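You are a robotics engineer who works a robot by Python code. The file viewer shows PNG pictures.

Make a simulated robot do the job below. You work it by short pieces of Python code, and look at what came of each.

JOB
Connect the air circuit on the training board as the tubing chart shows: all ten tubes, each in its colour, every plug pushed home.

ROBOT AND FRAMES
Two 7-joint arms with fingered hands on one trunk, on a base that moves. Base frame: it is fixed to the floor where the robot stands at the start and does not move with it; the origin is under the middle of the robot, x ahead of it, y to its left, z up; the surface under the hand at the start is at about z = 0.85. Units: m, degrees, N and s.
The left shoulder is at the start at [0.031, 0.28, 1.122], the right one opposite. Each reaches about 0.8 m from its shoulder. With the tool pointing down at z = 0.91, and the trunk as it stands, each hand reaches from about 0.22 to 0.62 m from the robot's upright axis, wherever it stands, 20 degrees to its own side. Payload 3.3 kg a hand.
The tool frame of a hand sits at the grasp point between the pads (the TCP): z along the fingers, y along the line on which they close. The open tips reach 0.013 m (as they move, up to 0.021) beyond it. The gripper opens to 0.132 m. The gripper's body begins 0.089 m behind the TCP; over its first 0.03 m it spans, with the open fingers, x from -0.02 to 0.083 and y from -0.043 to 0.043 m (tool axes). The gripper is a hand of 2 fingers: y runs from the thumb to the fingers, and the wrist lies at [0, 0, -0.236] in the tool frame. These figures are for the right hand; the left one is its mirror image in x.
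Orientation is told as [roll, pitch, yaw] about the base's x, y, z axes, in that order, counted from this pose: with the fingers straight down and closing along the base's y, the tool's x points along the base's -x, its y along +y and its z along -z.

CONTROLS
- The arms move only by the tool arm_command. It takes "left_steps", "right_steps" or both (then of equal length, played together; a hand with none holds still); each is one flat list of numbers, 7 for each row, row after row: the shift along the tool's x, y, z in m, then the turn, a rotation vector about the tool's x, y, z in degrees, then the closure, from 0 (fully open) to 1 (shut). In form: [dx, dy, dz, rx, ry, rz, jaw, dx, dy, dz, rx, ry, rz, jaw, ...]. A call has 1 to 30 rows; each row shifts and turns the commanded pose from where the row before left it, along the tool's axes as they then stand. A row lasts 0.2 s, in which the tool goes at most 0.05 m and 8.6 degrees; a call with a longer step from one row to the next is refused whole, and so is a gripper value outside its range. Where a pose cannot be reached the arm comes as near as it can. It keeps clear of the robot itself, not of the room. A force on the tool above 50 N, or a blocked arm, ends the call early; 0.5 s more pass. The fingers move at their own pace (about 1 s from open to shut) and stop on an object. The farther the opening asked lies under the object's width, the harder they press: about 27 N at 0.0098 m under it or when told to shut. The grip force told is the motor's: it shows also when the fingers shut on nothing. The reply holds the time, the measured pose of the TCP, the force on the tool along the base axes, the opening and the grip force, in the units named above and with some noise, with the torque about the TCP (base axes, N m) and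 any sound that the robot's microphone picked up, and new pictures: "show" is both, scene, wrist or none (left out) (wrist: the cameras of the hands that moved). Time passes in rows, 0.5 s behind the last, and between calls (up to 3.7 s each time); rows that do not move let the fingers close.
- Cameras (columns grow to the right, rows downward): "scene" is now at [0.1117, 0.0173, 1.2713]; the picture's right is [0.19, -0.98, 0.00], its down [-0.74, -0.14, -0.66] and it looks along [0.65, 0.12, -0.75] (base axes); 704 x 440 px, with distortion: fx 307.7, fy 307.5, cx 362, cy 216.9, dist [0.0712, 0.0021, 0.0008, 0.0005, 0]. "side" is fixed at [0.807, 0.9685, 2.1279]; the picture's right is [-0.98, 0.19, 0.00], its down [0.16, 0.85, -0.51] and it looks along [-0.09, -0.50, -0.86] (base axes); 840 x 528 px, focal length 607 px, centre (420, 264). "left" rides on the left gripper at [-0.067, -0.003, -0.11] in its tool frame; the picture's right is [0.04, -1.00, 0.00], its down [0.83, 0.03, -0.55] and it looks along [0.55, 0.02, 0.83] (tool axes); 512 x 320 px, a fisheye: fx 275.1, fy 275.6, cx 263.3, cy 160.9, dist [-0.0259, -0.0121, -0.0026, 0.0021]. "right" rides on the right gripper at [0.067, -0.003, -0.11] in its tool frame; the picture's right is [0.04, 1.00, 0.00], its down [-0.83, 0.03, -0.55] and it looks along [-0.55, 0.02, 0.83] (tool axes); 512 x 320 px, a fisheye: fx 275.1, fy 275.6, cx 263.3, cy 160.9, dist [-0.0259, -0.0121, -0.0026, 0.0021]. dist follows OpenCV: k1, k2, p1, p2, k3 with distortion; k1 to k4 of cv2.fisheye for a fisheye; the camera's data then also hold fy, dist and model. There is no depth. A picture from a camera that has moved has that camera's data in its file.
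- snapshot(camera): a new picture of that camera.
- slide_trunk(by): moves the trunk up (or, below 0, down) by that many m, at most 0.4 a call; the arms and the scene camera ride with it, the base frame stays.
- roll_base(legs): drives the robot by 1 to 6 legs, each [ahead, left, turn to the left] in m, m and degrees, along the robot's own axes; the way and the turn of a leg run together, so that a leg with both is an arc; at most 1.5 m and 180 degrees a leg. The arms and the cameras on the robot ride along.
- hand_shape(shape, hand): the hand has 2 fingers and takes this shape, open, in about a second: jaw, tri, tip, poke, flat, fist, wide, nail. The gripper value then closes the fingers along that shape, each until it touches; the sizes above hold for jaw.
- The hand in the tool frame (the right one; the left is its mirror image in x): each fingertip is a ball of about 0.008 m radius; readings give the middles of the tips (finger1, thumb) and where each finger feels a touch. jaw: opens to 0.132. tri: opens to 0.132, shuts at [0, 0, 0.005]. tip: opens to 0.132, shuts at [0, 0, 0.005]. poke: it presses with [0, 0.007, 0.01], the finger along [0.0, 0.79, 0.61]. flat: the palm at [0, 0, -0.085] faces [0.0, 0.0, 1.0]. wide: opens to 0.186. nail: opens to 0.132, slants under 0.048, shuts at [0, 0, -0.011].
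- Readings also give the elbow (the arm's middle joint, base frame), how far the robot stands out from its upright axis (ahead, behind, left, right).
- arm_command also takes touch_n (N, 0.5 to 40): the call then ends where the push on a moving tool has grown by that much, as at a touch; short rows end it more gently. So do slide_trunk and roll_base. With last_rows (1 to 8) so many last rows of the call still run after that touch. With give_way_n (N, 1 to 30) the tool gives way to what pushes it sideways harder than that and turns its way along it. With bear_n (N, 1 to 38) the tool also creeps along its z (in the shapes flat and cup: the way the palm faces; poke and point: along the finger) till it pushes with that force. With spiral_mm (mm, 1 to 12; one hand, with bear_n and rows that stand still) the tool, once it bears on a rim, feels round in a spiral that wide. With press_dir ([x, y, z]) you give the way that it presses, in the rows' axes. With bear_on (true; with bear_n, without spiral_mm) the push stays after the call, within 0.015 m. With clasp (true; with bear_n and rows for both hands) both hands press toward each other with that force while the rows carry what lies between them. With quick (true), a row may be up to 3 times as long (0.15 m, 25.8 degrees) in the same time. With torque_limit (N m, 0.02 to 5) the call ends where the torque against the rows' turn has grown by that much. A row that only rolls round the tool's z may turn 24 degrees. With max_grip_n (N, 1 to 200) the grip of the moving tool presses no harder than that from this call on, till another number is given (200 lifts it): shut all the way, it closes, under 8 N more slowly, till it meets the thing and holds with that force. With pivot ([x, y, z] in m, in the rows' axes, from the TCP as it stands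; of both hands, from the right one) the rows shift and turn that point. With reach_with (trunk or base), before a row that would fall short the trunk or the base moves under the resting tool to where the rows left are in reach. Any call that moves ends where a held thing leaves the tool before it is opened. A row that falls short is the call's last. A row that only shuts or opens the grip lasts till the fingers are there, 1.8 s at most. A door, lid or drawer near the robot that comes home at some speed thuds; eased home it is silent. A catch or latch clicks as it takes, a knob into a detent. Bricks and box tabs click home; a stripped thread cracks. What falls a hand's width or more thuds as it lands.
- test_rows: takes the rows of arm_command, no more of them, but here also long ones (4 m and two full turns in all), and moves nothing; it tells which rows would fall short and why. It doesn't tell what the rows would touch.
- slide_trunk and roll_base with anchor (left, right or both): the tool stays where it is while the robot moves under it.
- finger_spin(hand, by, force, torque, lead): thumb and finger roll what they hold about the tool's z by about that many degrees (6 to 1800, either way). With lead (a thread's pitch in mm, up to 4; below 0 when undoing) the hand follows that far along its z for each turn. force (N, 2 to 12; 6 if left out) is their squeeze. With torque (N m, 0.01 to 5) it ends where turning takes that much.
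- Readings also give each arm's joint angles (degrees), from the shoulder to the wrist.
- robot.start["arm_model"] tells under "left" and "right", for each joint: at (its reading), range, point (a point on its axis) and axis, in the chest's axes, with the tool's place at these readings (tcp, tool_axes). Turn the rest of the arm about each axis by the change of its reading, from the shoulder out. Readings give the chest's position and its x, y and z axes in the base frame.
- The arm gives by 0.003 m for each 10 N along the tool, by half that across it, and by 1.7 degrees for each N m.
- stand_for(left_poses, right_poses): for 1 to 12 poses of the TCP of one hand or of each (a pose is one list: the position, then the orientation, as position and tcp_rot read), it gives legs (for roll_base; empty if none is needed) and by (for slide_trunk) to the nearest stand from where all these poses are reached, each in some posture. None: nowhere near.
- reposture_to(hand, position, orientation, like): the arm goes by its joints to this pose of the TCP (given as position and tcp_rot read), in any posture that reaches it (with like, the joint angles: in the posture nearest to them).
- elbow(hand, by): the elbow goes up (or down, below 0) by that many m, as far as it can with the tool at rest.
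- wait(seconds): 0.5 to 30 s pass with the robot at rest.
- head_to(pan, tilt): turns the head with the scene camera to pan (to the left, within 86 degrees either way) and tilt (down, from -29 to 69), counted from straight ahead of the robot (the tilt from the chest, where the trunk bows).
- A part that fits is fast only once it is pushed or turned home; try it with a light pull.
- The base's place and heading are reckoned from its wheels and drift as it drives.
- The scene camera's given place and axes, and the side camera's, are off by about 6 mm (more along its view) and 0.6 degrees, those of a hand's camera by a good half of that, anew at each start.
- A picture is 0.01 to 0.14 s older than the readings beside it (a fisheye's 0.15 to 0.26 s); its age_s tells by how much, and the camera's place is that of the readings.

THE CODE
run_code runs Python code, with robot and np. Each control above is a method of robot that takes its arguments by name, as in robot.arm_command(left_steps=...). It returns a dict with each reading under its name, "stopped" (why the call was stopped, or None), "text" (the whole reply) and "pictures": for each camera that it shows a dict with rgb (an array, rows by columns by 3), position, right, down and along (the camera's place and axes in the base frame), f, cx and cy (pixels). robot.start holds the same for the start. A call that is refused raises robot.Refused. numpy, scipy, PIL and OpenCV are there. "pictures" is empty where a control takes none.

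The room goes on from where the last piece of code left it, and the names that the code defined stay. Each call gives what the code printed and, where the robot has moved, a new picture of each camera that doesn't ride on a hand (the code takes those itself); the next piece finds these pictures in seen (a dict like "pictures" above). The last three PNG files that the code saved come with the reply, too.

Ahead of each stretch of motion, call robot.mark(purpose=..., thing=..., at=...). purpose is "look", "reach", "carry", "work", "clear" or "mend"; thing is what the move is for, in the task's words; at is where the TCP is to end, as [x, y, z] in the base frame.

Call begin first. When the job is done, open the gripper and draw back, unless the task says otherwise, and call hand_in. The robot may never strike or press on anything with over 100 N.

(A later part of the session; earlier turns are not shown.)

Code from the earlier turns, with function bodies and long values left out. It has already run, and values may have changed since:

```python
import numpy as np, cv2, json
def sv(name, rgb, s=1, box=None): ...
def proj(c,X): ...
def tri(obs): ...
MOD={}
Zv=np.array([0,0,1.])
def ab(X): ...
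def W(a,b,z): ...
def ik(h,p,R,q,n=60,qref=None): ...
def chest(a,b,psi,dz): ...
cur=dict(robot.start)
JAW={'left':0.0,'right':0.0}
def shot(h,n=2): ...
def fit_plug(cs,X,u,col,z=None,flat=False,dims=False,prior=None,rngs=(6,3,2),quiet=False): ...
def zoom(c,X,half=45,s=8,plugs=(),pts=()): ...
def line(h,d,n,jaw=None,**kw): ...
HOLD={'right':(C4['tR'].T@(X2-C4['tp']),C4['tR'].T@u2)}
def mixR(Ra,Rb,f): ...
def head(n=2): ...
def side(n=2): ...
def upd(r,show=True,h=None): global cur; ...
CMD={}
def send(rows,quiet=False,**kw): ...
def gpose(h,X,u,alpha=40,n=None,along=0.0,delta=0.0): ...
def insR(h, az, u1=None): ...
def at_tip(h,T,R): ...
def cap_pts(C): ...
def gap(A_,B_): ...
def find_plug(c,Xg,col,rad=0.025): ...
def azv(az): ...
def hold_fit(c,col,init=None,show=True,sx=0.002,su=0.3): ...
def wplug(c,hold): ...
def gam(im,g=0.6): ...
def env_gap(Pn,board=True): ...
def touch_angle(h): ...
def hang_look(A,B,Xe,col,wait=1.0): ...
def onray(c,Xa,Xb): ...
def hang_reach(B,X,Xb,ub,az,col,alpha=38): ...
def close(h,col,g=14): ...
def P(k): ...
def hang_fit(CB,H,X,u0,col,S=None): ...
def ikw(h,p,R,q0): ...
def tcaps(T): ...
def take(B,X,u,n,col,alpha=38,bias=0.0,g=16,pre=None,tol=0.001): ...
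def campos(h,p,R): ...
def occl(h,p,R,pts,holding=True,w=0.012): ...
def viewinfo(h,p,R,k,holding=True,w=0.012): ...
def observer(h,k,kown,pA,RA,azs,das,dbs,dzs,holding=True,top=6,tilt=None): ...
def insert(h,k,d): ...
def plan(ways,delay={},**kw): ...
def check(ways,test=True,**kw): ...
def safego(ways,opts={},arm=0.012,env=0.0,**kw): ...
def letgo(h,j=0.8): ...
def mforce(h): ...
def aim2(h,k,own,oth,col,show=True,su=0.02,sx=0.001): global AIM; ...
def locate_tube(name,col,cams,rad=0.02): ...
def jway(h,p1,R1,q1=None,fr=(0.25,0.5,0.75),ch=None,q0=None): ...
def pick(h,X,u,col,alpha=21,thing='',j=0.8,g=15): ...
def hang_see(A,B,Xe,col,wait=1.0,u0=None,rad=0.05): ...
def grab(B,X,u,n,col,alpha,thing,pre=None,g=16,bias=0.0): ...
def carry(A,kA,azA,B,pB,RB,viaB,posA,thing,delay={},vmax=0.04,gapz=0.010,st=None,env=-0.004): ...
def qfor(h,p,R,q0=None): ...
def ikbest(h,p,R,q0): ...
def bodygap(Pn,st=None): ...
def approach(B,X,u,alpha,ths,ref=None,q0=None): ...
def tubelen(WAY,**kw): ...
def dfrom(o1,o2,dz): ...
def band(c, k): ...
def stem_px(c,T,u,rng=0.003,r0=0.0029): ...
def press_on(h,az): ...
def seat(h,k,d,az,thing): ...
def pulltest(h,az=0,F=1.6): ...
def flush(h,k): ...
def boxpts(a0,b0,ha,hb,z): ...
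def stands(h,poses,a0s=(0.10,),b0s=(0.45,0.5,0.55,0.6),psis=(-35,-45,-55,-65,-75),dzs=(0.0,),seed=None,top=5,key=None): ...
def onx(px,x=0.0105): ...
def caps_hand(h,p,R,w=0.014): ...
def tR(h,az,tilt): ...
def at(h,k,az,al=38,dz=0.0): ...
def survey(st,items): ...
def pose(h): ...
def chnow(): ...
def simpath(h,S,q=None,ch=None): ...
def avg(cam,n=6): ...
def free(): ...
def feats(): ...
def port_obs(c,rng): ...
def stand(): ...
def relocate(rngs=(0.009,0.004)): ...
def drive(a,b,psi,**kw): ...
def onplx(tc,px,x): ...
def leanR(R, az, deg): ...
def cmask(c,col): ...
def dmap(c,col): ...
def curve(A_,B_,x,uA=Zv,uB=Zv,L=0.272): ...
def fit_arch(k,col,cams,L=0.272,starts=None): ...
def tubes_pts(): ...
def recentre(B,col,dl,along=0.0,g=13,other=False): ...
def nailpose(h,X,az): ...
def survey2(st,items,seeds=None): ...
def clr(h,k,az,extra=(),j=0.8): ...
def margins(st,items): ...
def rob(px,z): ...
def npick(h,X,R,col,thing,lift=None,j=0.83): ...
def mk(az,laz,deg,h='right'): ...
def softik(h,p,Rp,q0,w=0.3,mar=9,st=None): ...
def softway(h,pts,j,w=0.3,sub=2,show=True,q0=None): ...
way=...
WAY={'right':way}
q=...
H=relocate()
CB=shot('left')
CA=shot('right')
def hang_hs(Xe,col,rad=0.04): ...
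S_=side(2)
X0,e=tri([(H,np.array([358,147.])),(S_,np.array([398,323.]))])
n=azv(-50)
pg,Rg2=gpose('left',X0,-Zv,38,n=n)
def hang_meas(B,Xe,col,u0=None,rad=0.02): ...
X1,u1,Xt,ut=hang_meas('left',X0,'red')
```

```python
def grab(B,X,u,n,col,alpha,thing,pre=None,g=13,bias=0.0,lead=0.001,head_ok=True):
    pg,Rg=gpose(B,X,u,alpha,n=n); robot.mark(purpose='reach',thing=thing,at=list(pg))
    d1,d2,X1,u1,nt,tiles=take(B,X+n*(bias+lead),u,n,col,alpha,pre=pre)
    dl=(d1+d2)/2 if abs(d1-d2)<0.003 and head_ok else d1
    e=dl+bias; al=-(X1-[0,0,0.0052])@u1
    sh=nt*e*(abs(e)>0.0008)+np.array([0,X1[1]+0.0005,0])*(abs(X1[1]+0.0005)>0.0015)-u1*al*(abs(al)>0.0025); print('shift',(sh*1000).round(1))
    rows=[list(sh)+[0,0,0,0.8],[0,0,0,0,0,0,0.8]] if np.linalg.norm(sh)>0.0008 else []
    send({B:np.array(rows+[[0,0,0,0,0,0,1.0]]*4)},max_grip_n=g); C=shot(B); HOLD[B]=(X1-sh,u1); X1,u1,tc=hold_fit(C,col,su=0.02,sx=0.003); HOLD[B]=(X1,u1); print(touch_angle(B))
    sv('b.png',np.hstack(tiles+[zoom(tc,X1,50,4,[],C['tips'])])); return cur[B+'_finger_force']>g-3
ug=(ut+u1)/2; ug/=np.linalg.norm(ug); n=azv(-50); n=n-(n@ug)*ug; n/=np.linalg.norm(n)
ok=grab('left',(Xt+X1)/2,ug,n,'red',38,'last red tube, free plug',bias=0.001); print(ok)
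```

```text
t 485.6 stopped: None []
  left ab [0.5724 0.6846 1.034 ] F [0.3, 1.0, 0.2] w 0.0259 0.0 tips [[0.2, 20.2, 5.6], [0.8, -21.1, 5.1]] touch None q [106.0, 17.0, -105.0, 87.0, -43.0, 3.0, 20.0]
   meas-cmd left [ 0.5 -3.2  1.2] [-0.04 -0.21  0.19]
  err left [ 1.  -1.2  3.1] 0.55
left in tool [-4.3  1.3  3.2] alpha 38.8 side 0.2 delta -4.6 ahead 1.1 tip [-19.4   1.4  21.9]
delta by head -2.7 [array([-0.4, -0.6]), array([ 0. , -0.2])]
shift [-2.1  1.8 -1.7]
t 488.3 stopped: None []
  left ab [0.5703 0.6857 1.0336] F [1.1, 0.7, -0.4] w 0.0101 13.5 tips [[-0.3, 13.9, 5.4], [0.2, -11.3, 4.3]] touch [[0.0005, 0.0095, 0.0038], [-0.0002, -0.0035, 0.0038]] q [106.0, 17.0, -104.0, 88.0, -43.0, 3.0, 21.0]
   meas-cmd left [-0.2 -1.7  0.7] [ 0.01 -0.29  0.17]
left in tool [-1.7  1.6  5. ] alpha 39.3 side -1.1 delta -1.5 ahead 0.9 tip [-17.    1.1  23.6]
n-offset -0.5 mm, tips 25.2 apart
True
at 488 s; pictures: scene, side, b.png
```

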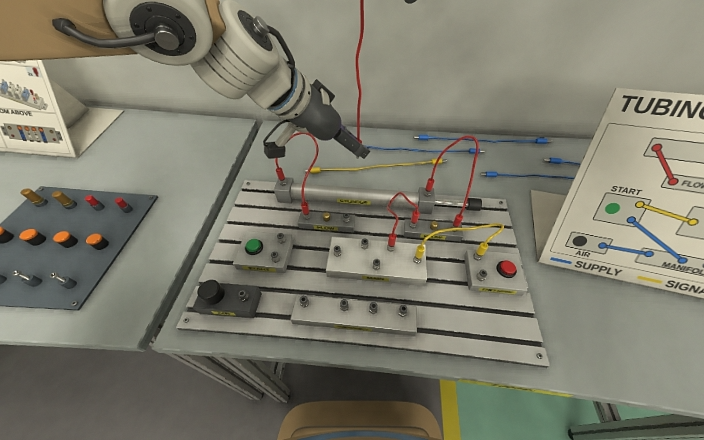

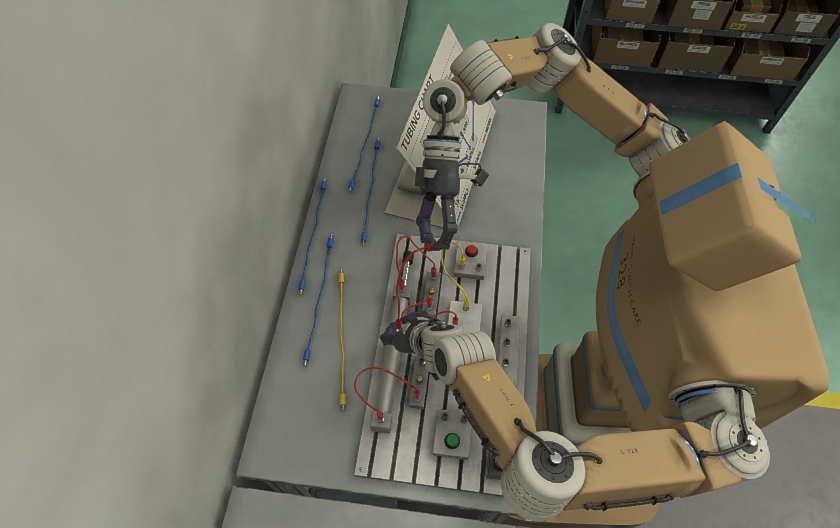

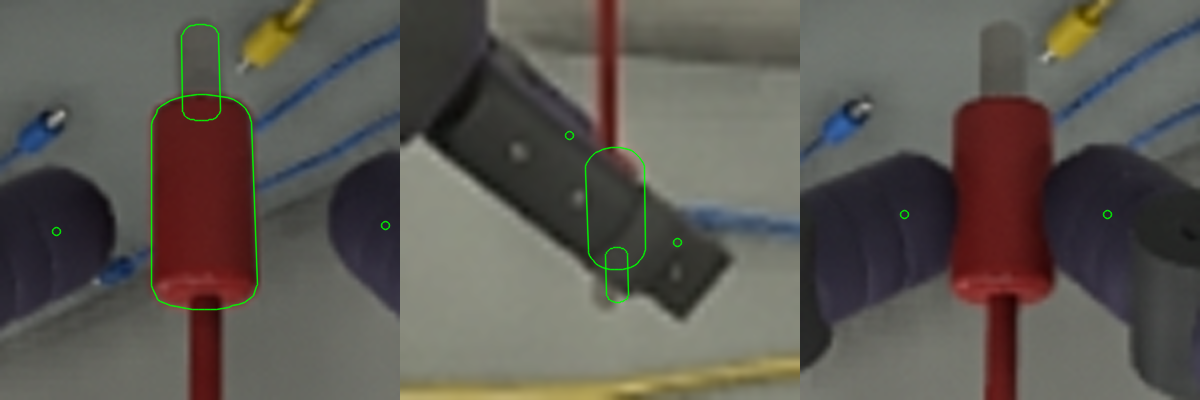

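```python
pR0,RR0=pose('right'); pL0,RL0=pose('left')
RLt=tR('left',-55,12); RRb=tR('right',42,52)
WAY={'left':[(W(.52,.785,1.10),mixR(RL0,RLt,.4),1),(W(.475,.795,1.19),mixR(RL0,RLt,.8),1),(W(.465,.76,1.235),RLt,1)],
     'right':[(W(.51,.60,1.20),mixR(RR0,RRb,.4),1),(W(.505,.635,1.09),mixR(RR0,RRb,.8),1),(W(.512,.703,1.018),RRb,1)]}
tubelen(WAY,vmax=0.035)
robot.mark(purpose='carry',thing='last red tube (hang the first plug for a lengthwise grip)',at=list(W(.512,.703,1.018)))
r=safego(WAY,vmax=0.035)
def holds(h,col):
    C=shot(h); X1,u1,tc=hold_fit(C,col,su=0.05,sx=0.003); HOLD[h]=(X1,u1); print(touch_angle(h),cur[h+'_finger_force']); return gam(zoom(tc,X1,40,6,[],C['tips'])),C
if r:
    t1,CA=holds('right','red'); t2,_=holds('left','red'); sv('a.png',np.hstack([t1,t2]))
```

```text
tube span now 0.233 max 0.233
left q [ 147.    1. -123.   67.  -72.   62.    5.] ikerr 0.0 {'chart': (0.359, 0), 'table': (0.171, 0), 'wall': (0.292, 0), 'parts': (0.121, 0), 'tubes': (0.062, 2)}
right q [ 97.  11. -99. 109. -51. -41.  51.] ikerr 0.0 {'chart': (0.22, 11), 'table': (0.155, 11), 'wall': (0.323, 0), 'parts': (0.11, 11), 'tubes': (0.075, 11)}
arm-arm 0.099 at 0 of 12 end 0.127
   ['every row is in reach']
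t 491.8 stopped: None []
  left ab [0.4641 0.7634 1.234 ] F [0.1, -0.2, -0.3] w 0.0101 13.1 tips [[-0.3, 13.9, 5.4], [0.2, -11.3, 4.3]] touch [[-0.0005, 0.0089, 0.0033], [0.0, -0.0036, 0.0044]] q [147.0, 1.0, -122.0, 66.0, -74.0, 62.0, 4.0]
  right ab [0.5138 0.7048 1.0176] F [-0.7, -0.3, -0.8] w 0.0069 9.9 tips [[0.2, 9.9, -10.6], [0.2, -12.1, -11.9]] touch [[0.0001, 0.0041, -0.008], [0.0, -0.0068, -0.0089]] q [103.0, 10.0, -105.0, 110.0, -47.0, -39.0, 55.0]
   meas-cmd left [-1.8 -1.6 -0.8] [-0.3  -0.06  0.01]
   meas-cmd right [ 1.6 -0.4 -2.7] [-0.06  0.17  0.13]
  err left [-0.5  0.8 -1.2] 0.42
  err right [ 1.6 -0.4 -2.7] 0.22
right in tool [-0.3 -1.5 -6.6] alpha 93.2 side -0.5 delta -11.8 ahead 0.4 tip [23.8 -1.7 -8. ]
n-offset 2.8 mm, tips 22.0 apart 9.9
left in tool [-1.7  1.6  5.2] alpha 45.4 side -1.3 delta -1.2 ahead 1.2 tip [-18.8   1.   22.1]
n-offset -0.9 mm, tips 25.2 apart 13.1
at 492 s; pictures: scene, side, a.png
```

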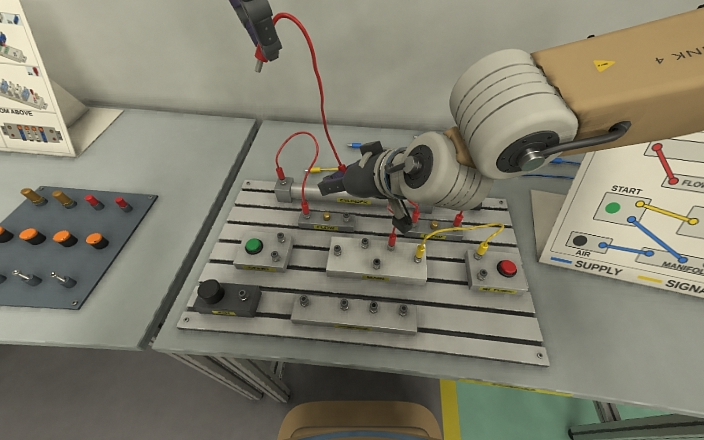

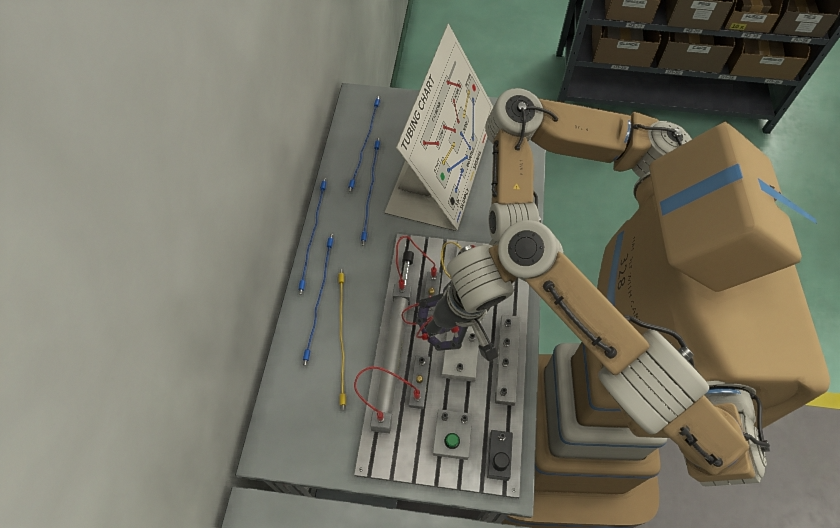

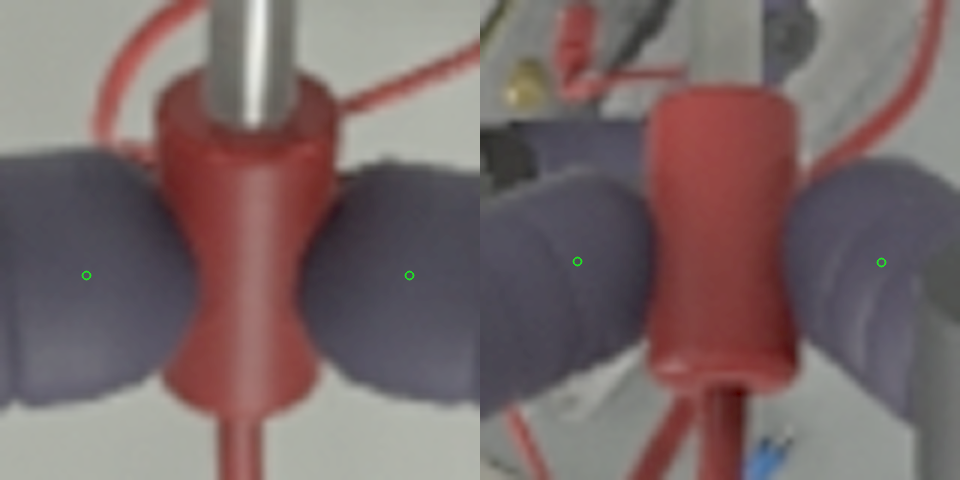

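```python
robot.mark(purpose='reach',thing='last red tube, first plug (lengthwise grip)',at=list(pose('right')[0]))
Xe=wplug(CA,HOLD['right'])[0]
r=upd(robot.hand_shape(shape='jaw',hand='right'),False); JAW['right']=0.0; CMD.clear()
send({'right':np.array([[0,0,0,0,0,0,0.65]]*3)},quiet=True)
def own_meas(B,Xe,col,u0=None,rad=0.04):
    u0=-Zv if u0 is None else u0
    CB=shot(B); X0=find_plug(CB,Xe,col,rad); X1,u1=fit_plug([CB],X0,u0,col,prior=lambda x,v:(v-u0)/0.2,quiet=True); H=head(2)
    print('own',ab(X1),ab(u1)); sv('a.png',np.hstack([zoom(CB,X1,60,5,[(X1,u1)]),zoom(H,X1,30,10,[(X1,u1)])])); return X1,u1
X1,u1=own_meas('right',Xe,'red')
```

```text
own [0.479  0.7006 1.005 ] [-0.0413  0.1059 -0.9935]
at 496 s; pictures: scene, side, a.png
```

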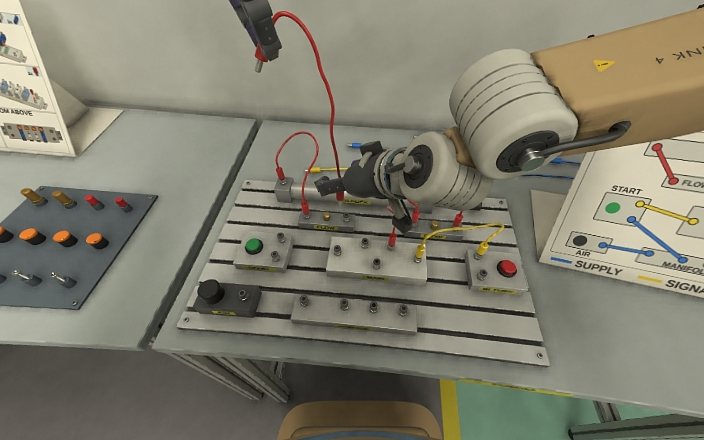

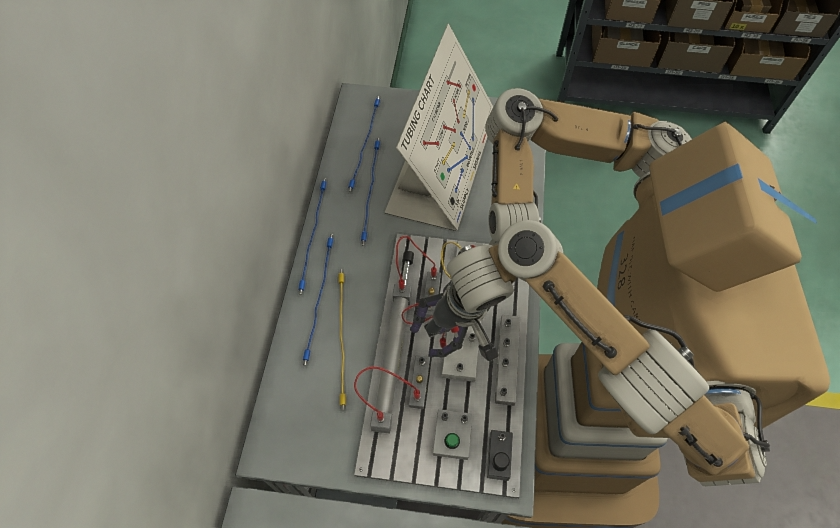

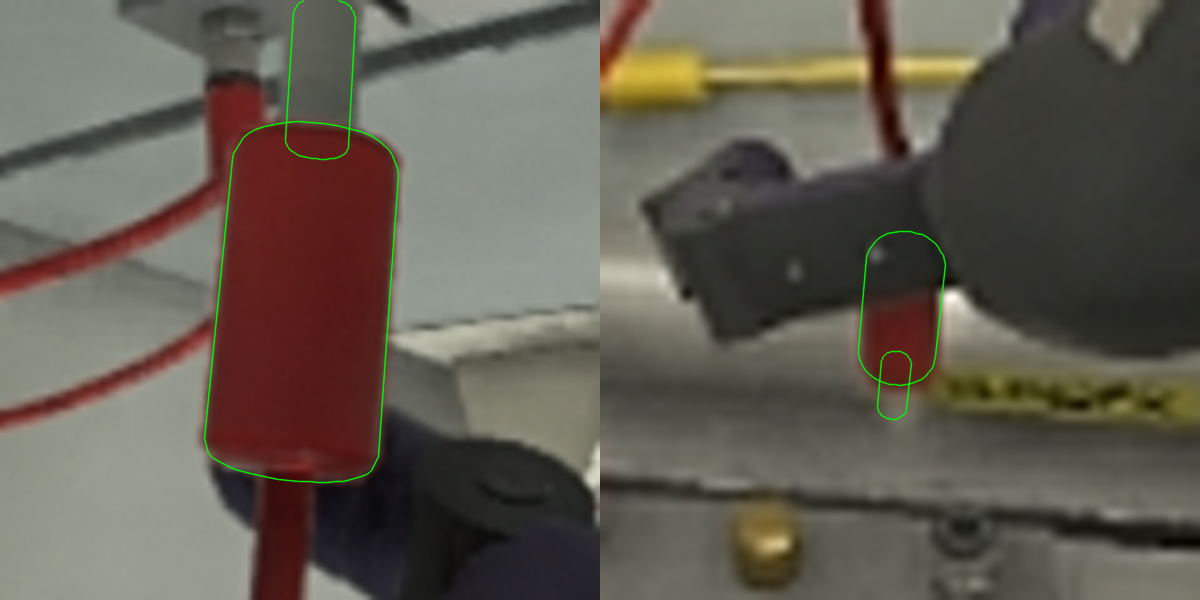

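```python
ug=u1; n=azv(38); n=n-(n@ug)*ug; n/=np.linalg.norm(n); pg,Rg2=gpose('right',X1,ug,38,n=n)
p0,R0=pose('right')
ok=grab('right',X1,ug,n,'red',38,'last red tube, first plug',pre=[((p0+pg)/2,mixR(R0,Rg2,.5),0.65)],bias=0.0003,lead=0.0,head_ok=False); print(ok)
t2,_=holds('left','red')
```

```text
t 497.7 stopped: None []
  right ab [0.4762 0.6998 1.0094] F [0.1, -0.2, -0.4] w 0.0295 1.9 tips [[0.1, 21.9, 4.5], [-0.5, -23.6, 3.6]] touch None q [105.0, 7.0, -100.0, 110.0, -59.0, -26.0, 70.0]
   meas-cmd right [-1.1 -0.8  1.3] [ 0.01 -0.36 -0.09]
  err right [-1.1 -0.8  1.3] 0.37
right in tool [-0.2 -0.2  5.7] alpha 38.7 side -0.7 delta 0.4 ahead 0.3 tip [14.9 -0.5 24.5]
delta by head 13.7 [array([-6.8,  5.6]), array([-1.5,  2.3])]
shift [0. 0. 0.]
t 499.5 stopped: None []
  right ab [0.4761 0.6999 1.0095] F [-0.2, 0.0, -0.1] w 0.0092 12.6 tips [[0.4, 11.2, 5.4], [0.5, -13.6, 2.9]] touch [[0.0002, 0.006, 0.0047], [0.0006, -0.0068, 0.0048]] q [105.0, 7.0, -100.0, 110.0, -59.0, -26.0, 70.0]
   meas-cmd right [-1.1 -0.8  1.3] [-0.03 -0.37 -0.05]
right in tool [-0.2 -0.4  5.1] alpha 39.9 side -0.6 delta 0.1 ahead -0.2 tip [15.3 -0.7 23.6]
n-offset 0.4 mm, tips 24.8 apart
True
left in tool [-1.3  1.2  5.8] alpha 46.2 side -0.3 delta -0.5 ahead 1.4 tip [-18.7   1.1  22.5]
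n-offset -0.0 mm, tips 25.7 apart 13.3
at 500 s; pictures: scene, side, b.png
```

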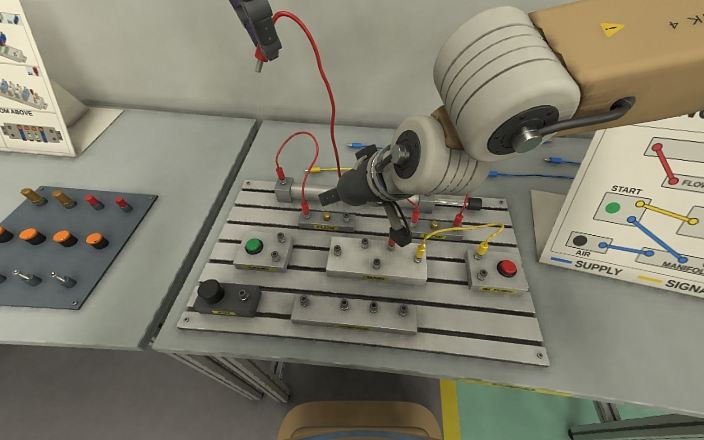

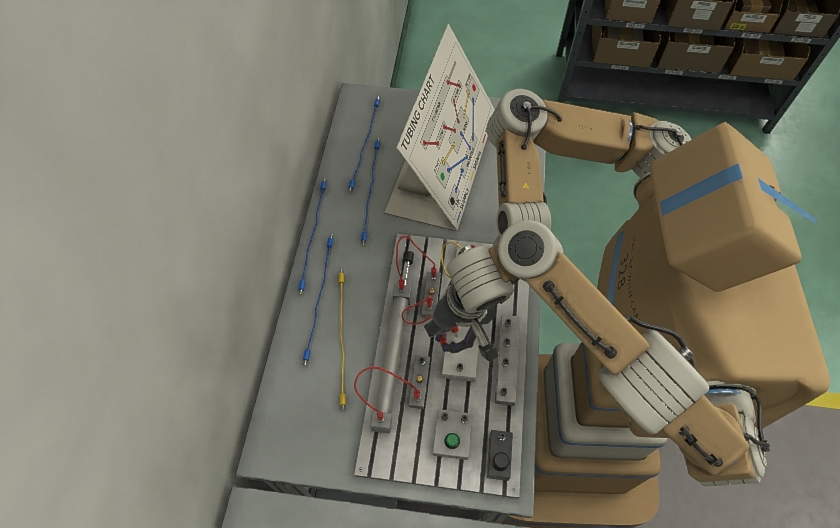

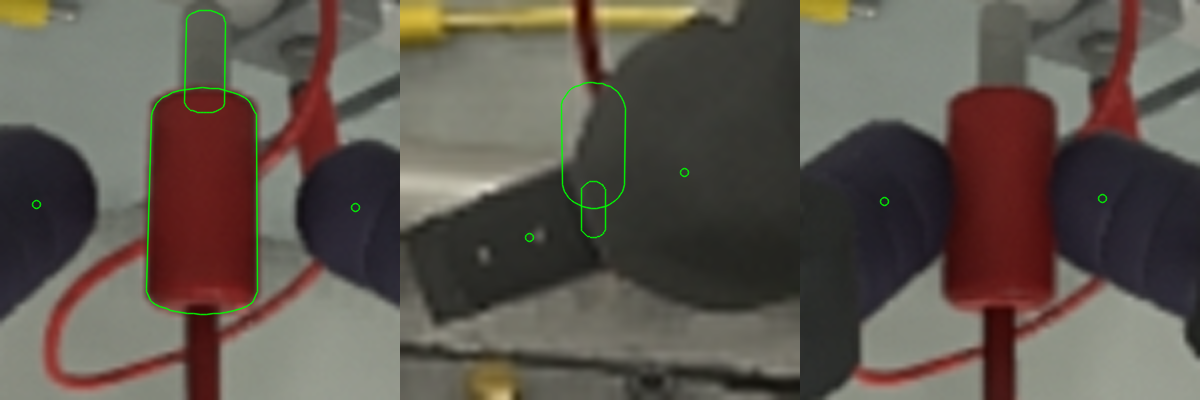

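```python
azA=28; RA=insR('right',azA); pA=at_tip('right',P('FLr')+[0,0,0.01],RA); ch=chnow(); print(ikbest('right',pA,RA,np.array(cur['right_joint angles'])))
o=observer('left','FLr','FLr',pA,RA,[-50,-65],[-0.04,-0.02,0,0.02,0.04],[0.05,0.07,0.09],[0.06,0.08,0.1],top=12)
```

```text
(np.float64(17.02039451055127), np.float64(18.930880579079044), array([ 89.4789,  -1.8643, -98.6597,  90.5951, -65.0691, -38.5885,  64.8572]))
(-50, 0.04, 0.05, 0.06, np.float64(0.039), {'clear': 0.038, 'dist': 0.187, 'az': -75.0, 'el': -33.0, 'off': 32.0})
(-50, 0.02, 0.05, 0.06, np.float64(0.028), {'clear': 0.032, 'dist': 0.192, 'az': -68.0, 'el': -32.0, 'off': 28.0})
(-65, 0.02, 0.05, 0.06, np.float64(0.031), {'clear': 0.027, 'dist': 0.199, 'az': -80.0, 'el': -31.0, 'off': 25.0})
(-65, 0.04, 0.05, 0.06, np.float64(0.046), {'clear': 0.032, 'dist': 0.197, 'az': -86.0, 'el': -31.0, 'off': 29.0})
(-50, 0.04, 0.05, 0.08, np.float64(0.052), {'clear': 0.047, 'dist': 0.198, 'az': -75.0, 'el': -38.0, 'off': 36.0})
(-50, 0.02, 0.05, 0.08, np.float64(0.04), {'clear': 0.039, 'dist': 0.203, 'az': -68.0, 'el': -37.0, 'off': 31.0})
(-50, 0.04, 0.07, 0.06, np.float64(0.05), {'clear': 0.035, 'dist': 0.203, 'az': -77.0, 'el': -30.0, 'off': 32.0})
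(-50, 0.02, 0.07, 0.06, np.float64(0.039), {'clear': 0.028, 'dist': 0.208, 'az': -71.0, 'el': -29.0, 'off': 27.0})
(-50, 0, 0.05, 0.08, np.float64(0.029), {'clear': 0.027, 'dist': 0.21, 'az': -62.0, 'el': -35.0, 'off': 28.0})
(-65, 0.04, 0.05, 0.08, np.float64(0.057), {'clear': 0.041, 'dist': 0.208, 'az': -86.0, 'el': -36.0, 'off': 32.0})
(-65, 0.02, 0.05, 0.08, np.float64(0.043), {'clear': 0.031, 'dist': 0.21, 'az': -80.0, 'el': -35.0, 'off': 28.0})
(-65, 0, 0.05, 0.08, np.float64(0.032), {'clear': 0.021, 'dist': 0.214, 'az': -73.0, 'el': -35.0, 'off': 26.0})
at 500 s; pictures: none, as the robot has not moved
```

```python
pL0,RL0=pose('left'); pR0,RR0=pose('right'); RB=insR('left',-55); pB=at_tip('left',P('FLr')+W(0,0.055,0.085),RB)
WAY={'left':[(W(.49,.785,1.13),mixR(RL0,RB,.6),1),(pB,RB,1)],'right':[(pA+W(-0.012,0,0.04),mixR(RR0,RA,.8),1),(pA,RA,1)]}
tubelen(WAY,vmax=0.04); robot.mark(purpose='carry',thing='last red tube to the left flow valve, right port',at=list(pA))
r=safego(WAY,vmax=0.04,env=-0.002)
if r:
    own=shot('right'); oth=shot('left'); d=aim2('right','FLr',own,oth,'red',su=0.05); print(touch_angle('left'),touch_angle('right'))
```

```text
tube span now 0.215 max 0.215
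left q [ 97.  41. -99. 106. -37.  -2.   5.] ikerr 0.0 {'chart': (0.424, 7), 'table': (0.147, 7), 'wall': (0.337, 7), 'parts': (0.102, 7), 'tubes': (0.031, 7)}
right q [  94.   -3. -104.   91.  -62.  -35.   68.] ikerr 0.0 {'chart': (0.234, 7), 'table': (0.07, 7), 'wall': (0.349, 7), 'parts': (0.025, 7), 'tubes': (0.017, 7)}
arm-arm 0.038 at 7 of 8 end 0.038
   ['every row is in reach']
t 502.3 stopped: None []
  left ab [0.5232 0.7629 1.011 ] F [-0.5, 0.8, 0.3] w 0.0096 12.9 tips [[0.2, 12.6, 4.7], [0.2, -11.3, 4.3]] touch [[0.0005, 0.0078, 0.0046], [-0.0005, -0.0051, 0.0043]] q [105.0, 40.0, -112.0, 107.0, -29.0, 0.0, 9.0]
  right ab [0.5165 0.7012 0.9333] F [0.7, -0.4, 0.8] w 0.0092 12.8 tips [[0.4, 11.2, 5.4], [0.5, -13.6, 2.9]] touch [[0.0005, 0.0061, 0.0044], [-0.0001, -0.0073, 0.0042]] q [97.0, -4.0, -109.0, 93.0, -58.0, -33.0, 72.0]
   meas-cmd left [ 2.5  4.5 -0.7] [ 0.19  0.29 -0.09]
   meas-cmd right [-1.  -1.1  1.2] [ 0.19 -0.04 -0.24]
  err left [ 2.5  4.5 -0.7] 0.35
  err right [-0.3 -0.4 -0.4] 0.44
right in tool [-0.  -0.4  4.7] alpha 41.5 side -0.2 delta -0.3 ahead -0.4 tip [15.9 -0.4 22.7]
right across by sleeve -1.4 by stem -1.7 scores 0.52 0.65 tilt seen 0.7 mm per pic px 0.054
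   by height [-1.  -2.1 -8.3]
left across by sleeve 0.2 by stem 0.0 scores 0.92 0.68 tilt seen -1.5 mm per pic px 0.069
offset (a,b,z) mm [ 0.7 -1.4 -9.5] port [0.52   0.6986 0.8961] tilt [-0.036 -0.005 -0.999]
n-offset -0.2 mm, tips 23.9 apart n-offset 0.3 mm, tips 24.8 apart
at 503 s; pictures: scene, side, a.png
```

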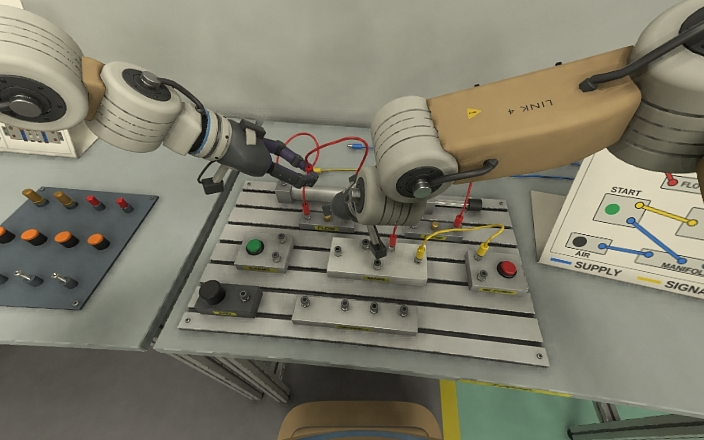

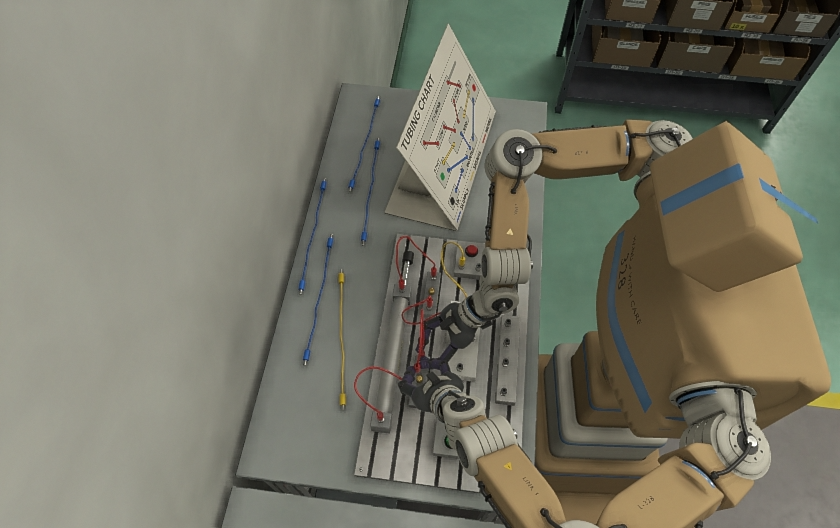

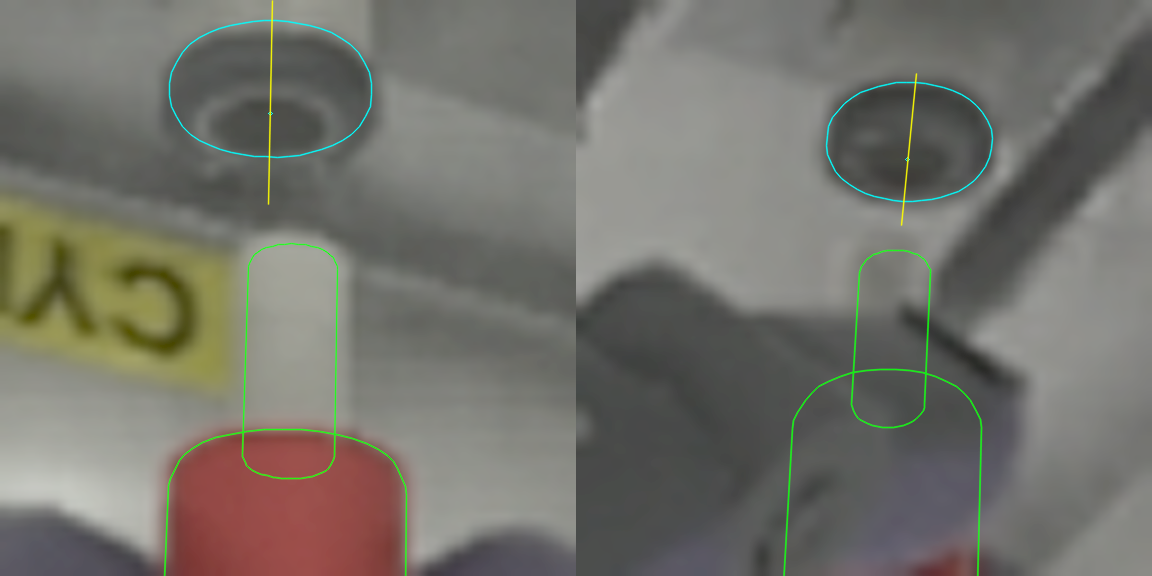

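```python
d=dfrom(-1.5,0.1,-8.6); robot.mark(purpose='work',thing='last red tube into the left flow valve, right port',at=list(pose('right')[0]+d+[0,0,-0.013]))
r=line('right',d+[0,0,0.0022],2)
own=shot('right',3); oth=shot('left',4); d=aim2('right','FLr',own,oth,'red',su=0.03); sv('b.png',gam(zoom(oth,P('FLr')+[0,0,0.004],20,16),0.5))
```

```text
t 503.3 stopped: None []
  right ab [0.5184 0.699  0.9281] F [0.9, 0.3, 0.4] w 0.0092 12.7 tips [[0.4, 11.2, 5.4], [0.5, -13.6, 2.9]] touch [[0.0003, 0.006, 0.0052], [-0.0006, -0.0069, 0.0039]] q [96.0, -4.0, -109.0, 92.0, -58.0, -34.0, 72.0]
   meas-cmd right [-0.1  0.   1. ] [ 0.15  0.01 -0.25]
right in tool [ 0.4 -0.3  4.1] alpha 41.3 side -0.4 delta -1.0 ahead -0.6 tip [16.3 -0.5 22.2]
right across by sleeve 0.8 by stem 0.9 scores 0.67 0.82 tilt seen 0.5 mm per pic px 0.054
   by height [-2.6 -0.6 -2. ]
left across by sleeve -1.3 by stem -2.0 scores 0.87 0.72 tilt seen -1.4 mm per pic px 0.070
offset (a,b,z) mm [-2.1 -0.1 -2.4] port [0.5182 0.6992 0.8968] tilt [-0.031 -0.007 -0.999]
at 503 s; pictures: scene, side, a.png, b.png
```

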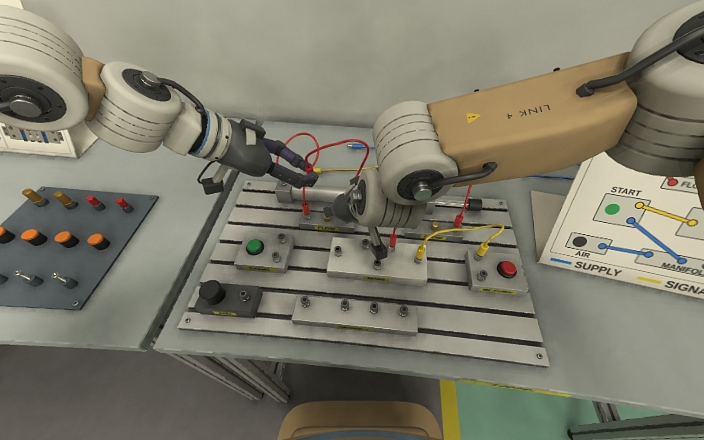

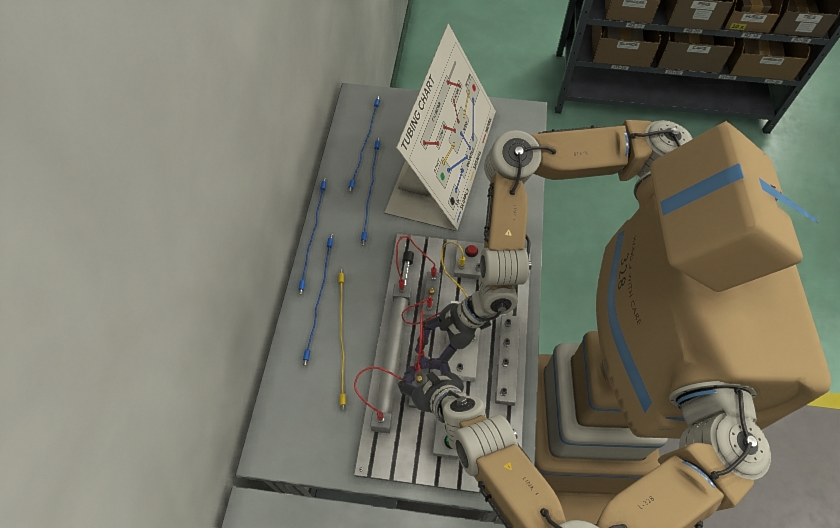

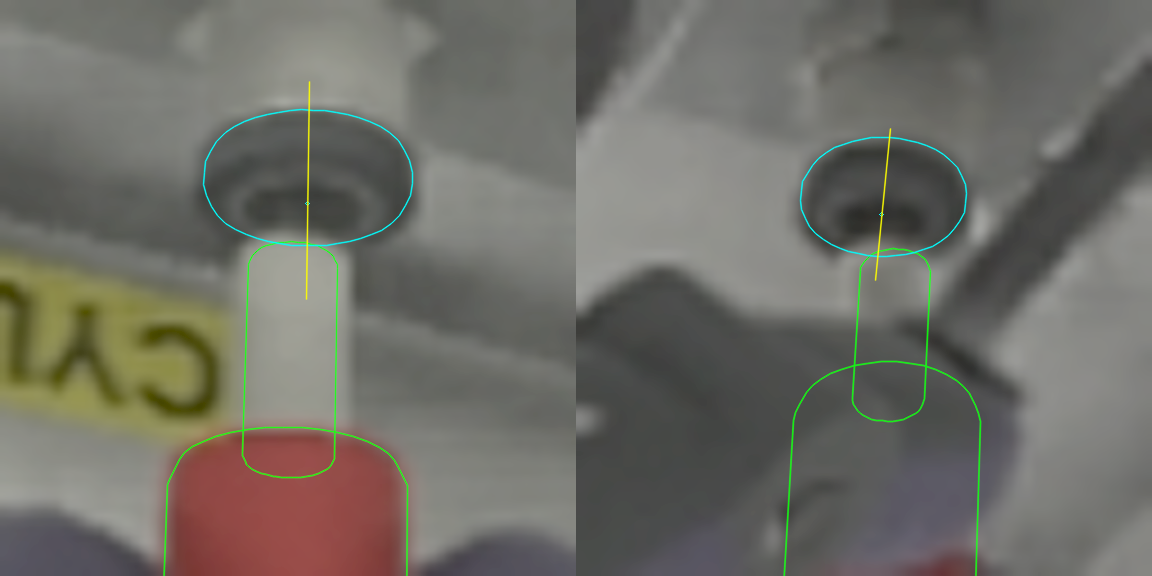

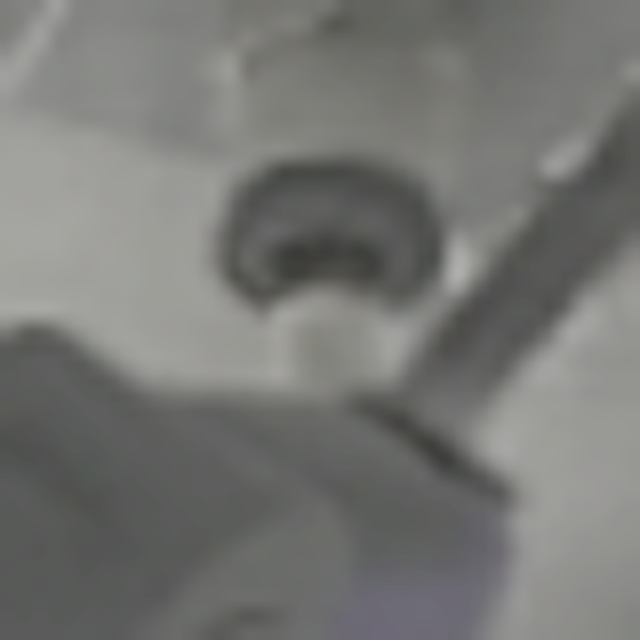

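```python
ok=seat('right','FLr',dfrom(0.5,-0.3,-2.4),azA,'last red tube into the left flow valve, right port'); print(ok)
t2,_=holds('left','red'); sv('b.png',np.hstack([flush('right','FLr'),t2[:400,:400]]))
```

```text
t 505.5 stopped: stopped in row 8 (right hand): the force on the tool changed by as much as was asked; the commanded pose now lies on the row's line, as far along as the tool got []
  right ab [0.519  0.6995 0.9189] F [0.7, -0.9, -0.1] w 0.0091 12.5 tips [[0.4, 11.2, 5.4], [0.5, -13.6, 2.9]] touch [[0.0001, 0.0059, 0.0051], [-0.0003, -0.007, 0.0051]] q [95.0, -4.0, -110.0, 92.0, -57.0, -35.0, 71.0]
depth 5.8
t 507.2 stopped: None ['heard: snap']
  right ab [0.5183 0.6997 0.9103] F [1.8, -2.4, 13.9] w 0.0098 26.2 tips [[0.4, 11.2, 5.4], [-0.2, -11.1, 3.0]] touch [[-0.0004, 0.0069, 0.0045], [0.0005, -0.0066, 0.004]] q [94.0, -4.0, -111.0, 91.0, -55.0, -36.0, 70.0]
sank 8.5
snap True
pull from 0.6 end [2.6, -1.2, 0.3] stopped stopped in row 4 ( rose 1.1
HOLDS
True
left in tool [-1.6  1.1  5.6] alpha 45.8 side -0.0 delta -0.8 ahead 1.4 tip [-18.8   1.1  22.4]
n-offset -0.5 mm, tips 23.9 apart 13.5
at 509 s; pictures: scene, side, b.png
```

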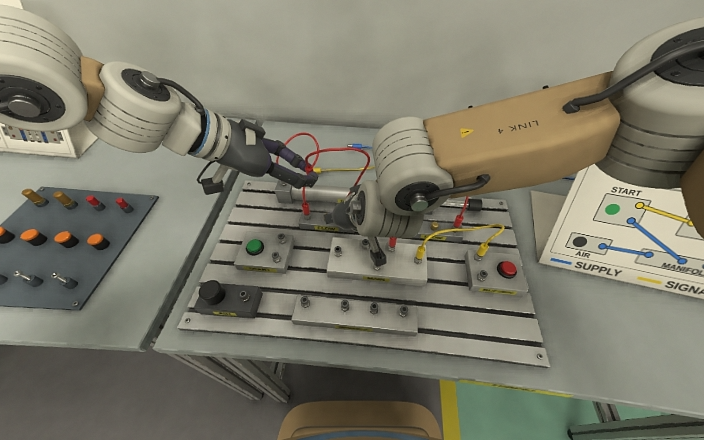

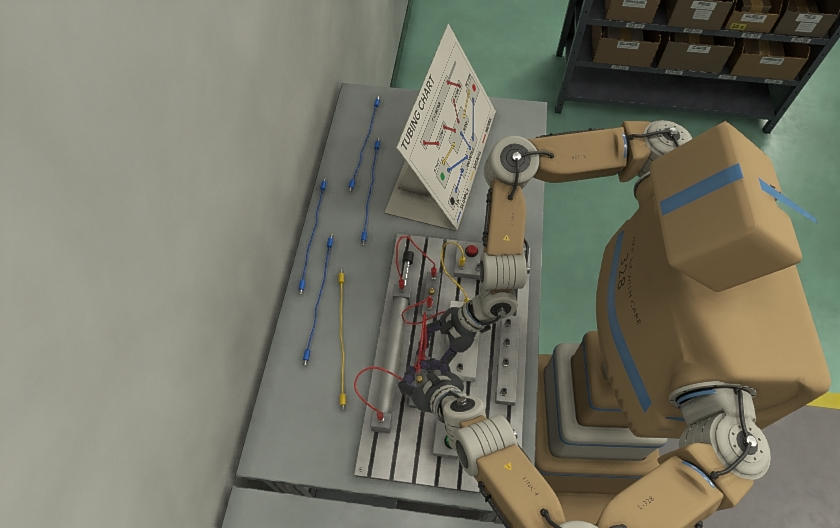

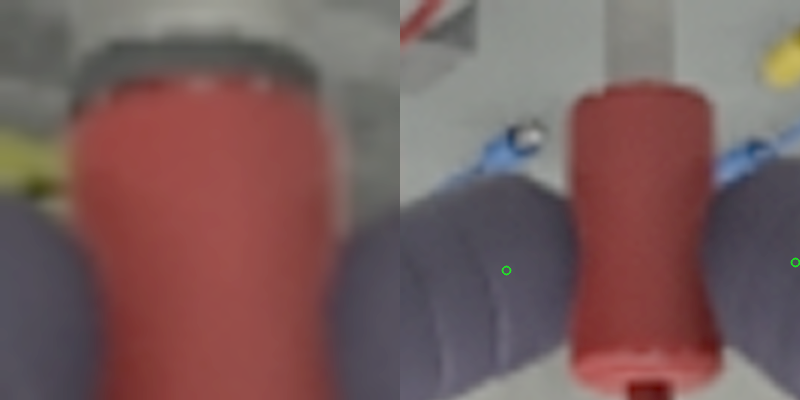

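```python
azA=-50; RA=insR('left',azA); pA=at_tip('left',P('VA')+[0,0,0.01],RA); ch=chnow(); print(ikbest('left',pA,RA,np.array(cur['left_joint angles'])))
def observer2(h,k,pA,RA,azs,das,dbs,dzs,holding=False,tilt=40,top=8,kown=None,occ=()):
    o='right' if h=='left' else 'left'; PA=cap_pts(caps_hand(o,pA,RA)); out=[]; T=P(k); TP=tubes_pts(); c_=chnow(); q0=np.array(cur[h+'_joint angles']); w=0.014 if holding else 0.022
    fA=RA[:,2].copy(); azo=np.degrees(np.arctan2(ab(fA)[1],ab(fA)[0]))
    for az in azs:
        RB=insR(h,az) if holding else tR(h,az,tilt)
        for da in das:
            for db in dbs:
                for dz in dzs:
                    pB=P(kown or k)+W(da,db,dz+0.022); PB=cap_pts(caps_hand(h,pB,RB,w)); g=gap(PB,PA); gt=gap(PB,TP)
                    if g<0.025 or gt<0.012: continue
                    v=viewinfo(h,pB,RB,k,holding,w-0.002)
                    if v['clear']<0.005 or v['off']>38: continue
                    cp=campos(h,pB,RB); los=np.c_[np.linspace(T+[0,0,0.006],cp,40)[1:],np.zeros(39)]; gl=gap(los,TP)
                    if gl<0.006: continue
                    sep=abs((v['az']-azo+180)%360-180)
                    out.append((v['dist']+0.004*max(0,-v['el']-27)+0.001*max(0,abs(sep-92)-12),az,da,db,dz,pB,RB,round(g,3),round(gt,3),round(gl,3),{k_:float(x) for k_,x in v.items()},round(sep)))
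    out.sort(key=lambda x:x[0]); n=0; res=[]
    for x in out:
        q,e,er=ik(h,c_[1].T@(x[5]-c_[0]),c_[1].T@x[6],q0); m=np.minimum(q-MOD[h]['lo'],MOD[h]['hi']-q).min()
        if e>0.002 or m<5: continue
        bg=bodygap(cap_pts(caps_hand(h,x[5],x[6],w)),c_)
        if bg<0.02: continue
        print(n,x[1:5],[float(y) for y in x[7:10]],x[10],'sep',x[11],'m',round(m)); res.append((x[5],x[6])); n+=1
        if n>=top: break
    return res
OB=observer2('right','VA',pA,RA,[20,30,40],[-0.04,-0.02,0,0.02,0.04],[-0.09,-0.07,-0.05],[0.04,0.06,0.08])
```

```text
(np.float64(16.675538302986144), np.float64(28.875005353857645), array([ 75.8265,  27.0073, -88.2455, 115.125 , -44.9052, -33.2446,  12.8228]))
0 (30, 0.02, -0.05, 0.06) [0.031, 0.02, 0.025] {'clear': 0.032, 'dist': 0.178, 'az': 53.0, 'el': -37.0, 'off': 29.0} sep 103 m 19
1 (20, 0.02, -0.07, 0.06) [0.04, 0.013, 0.026] {'clear': 0.035, 'dist': 0.183, 'az': 51.0, 'el': -36.0, 'off': 33.0} sep 101 m 16
2 (20, 0.02, -0.05, 0.06) [0.032, 0.02, 0.029] {'clear': 0.036, 'dist': 0.172, 'az': 45.0, 'el': -39.0, 'off': 31.0} sep 95 m 16
3 (20, 0.02, -0.09, 0.06) [0.053, 0.019, 0.023] {'clear': 0.035, 'dist': 0.196, 'az': 55.0, 'el': -33.0, 'off': 35.0} sep 105 m 16
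4 (20, 0.04, -0.05, 0.06) [0.042, 0.017, 0.027] {'clear': 0.045, 'dist': 0.161, 'az': 52.0, 'el': -42.0, 'off': 37.0} sep 102 m 17
5 (20, -0.04, -0.09, 0.04) [0.037, 0.013, 0.029] {'clear': 0.005, 'dist': 0.222, 'az': 41.0, 'el': -23.0, 'off': 21.0} sep 91 m 7
6 (20, 0, -0.07, 0.06) [0.032, 0.021, 0.028] {'clear': 0.027, 'dist': 0.194, 'az': 45.0, 'el': -34.0, 'off': 28.0} sep 95 m 15
7 (30, 0.02, -0.07, 0.06) [0.04, 0.014, 0.022] {'clear': 0.029, 'dist': 0.191, 'az': 58.0, 'el': -34.0, 'off': 30.0} sep 108 m 19
at 509 s; pictures: none, as the robot has not moved
```

```python
OB=observer2('right','VA',pA,RA,[25],[-0.03,-0.02,-0.01],[-0.085,-0.075],[0.042,0.05],top=4)
pB,RB=OB[0]; pL0,RL0=pose('left'); pR0,RR0=pose('right')
WAY={'right':[(pR0-0.03*azv(28)+[0,0,0.022],RR0,0.8),(W(.46,.63,1.0),RB,0.8),(pB,RB,0.8)],'left':[(W(.475,.73,1.0),RA,1),(pA+W(-0.003,0.012,0.03),RA,1),(pA,RA,1)]}
rows,S=plan(WAY,vmax=0.03,delay={'left':3}); res=check(WAY,vmax=0.03,delay={'left':3})
```

```text
0 (25, -0.01, -0.075, 0.05) [0.028, 0.017, 0.027] {'clear': 0.015, 'dist': 0.201, 'az': 47.0, 'el': -29.0, 'off': 24.0} sep 97 m 13
1 (25, -0.02, -0.075, 0.05) [0.026, 0.015, 0.028] {'clear': 0.013, 'dist': 0.208, 'az': 45.0, 'el': -28.0, 'off': 22.0} sep 95 m 11
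2 (25, -0.01, -0.085, 0.05) [0.037, 0.012, 0.025] {'clear': 0.016, 'dist': 0.208, 'az': 49.0, 'el': -28.0, 'off': 25.0} sep 99 m 11
3 (25, -0.03, -0.085, 0.05) [0.035, 0.014, 0.028] {'clear': 0.01, 'dist': 0.22, 'az': 45.0, 'el': -26.0, 'off': 21.0} sep 95 m 7
left q [ 81.  27. -95. 115. -40. -32.  15.] ikerr 0.0 {'chart': (0.324, 10), 'table': (0.079, 10), 'wall': (0.334, 0), 'parts': (0.026, 10), 'tubes': (0.028, 0)}
right q [ 113.    5. -115.  131.  -68.  -36.  105.] ikerr 0.0 {'chart': (0.223, 8), 'table': (0.052, 0), 'wall': (0.354, 0), 'parts': (0.012, 0), 'tubes': (0.002, 1)}
arm-arm 0.028 at 9 of 11 end 0.029
   ['every row is in reach']
at 509 s; pictures: scene, side
```

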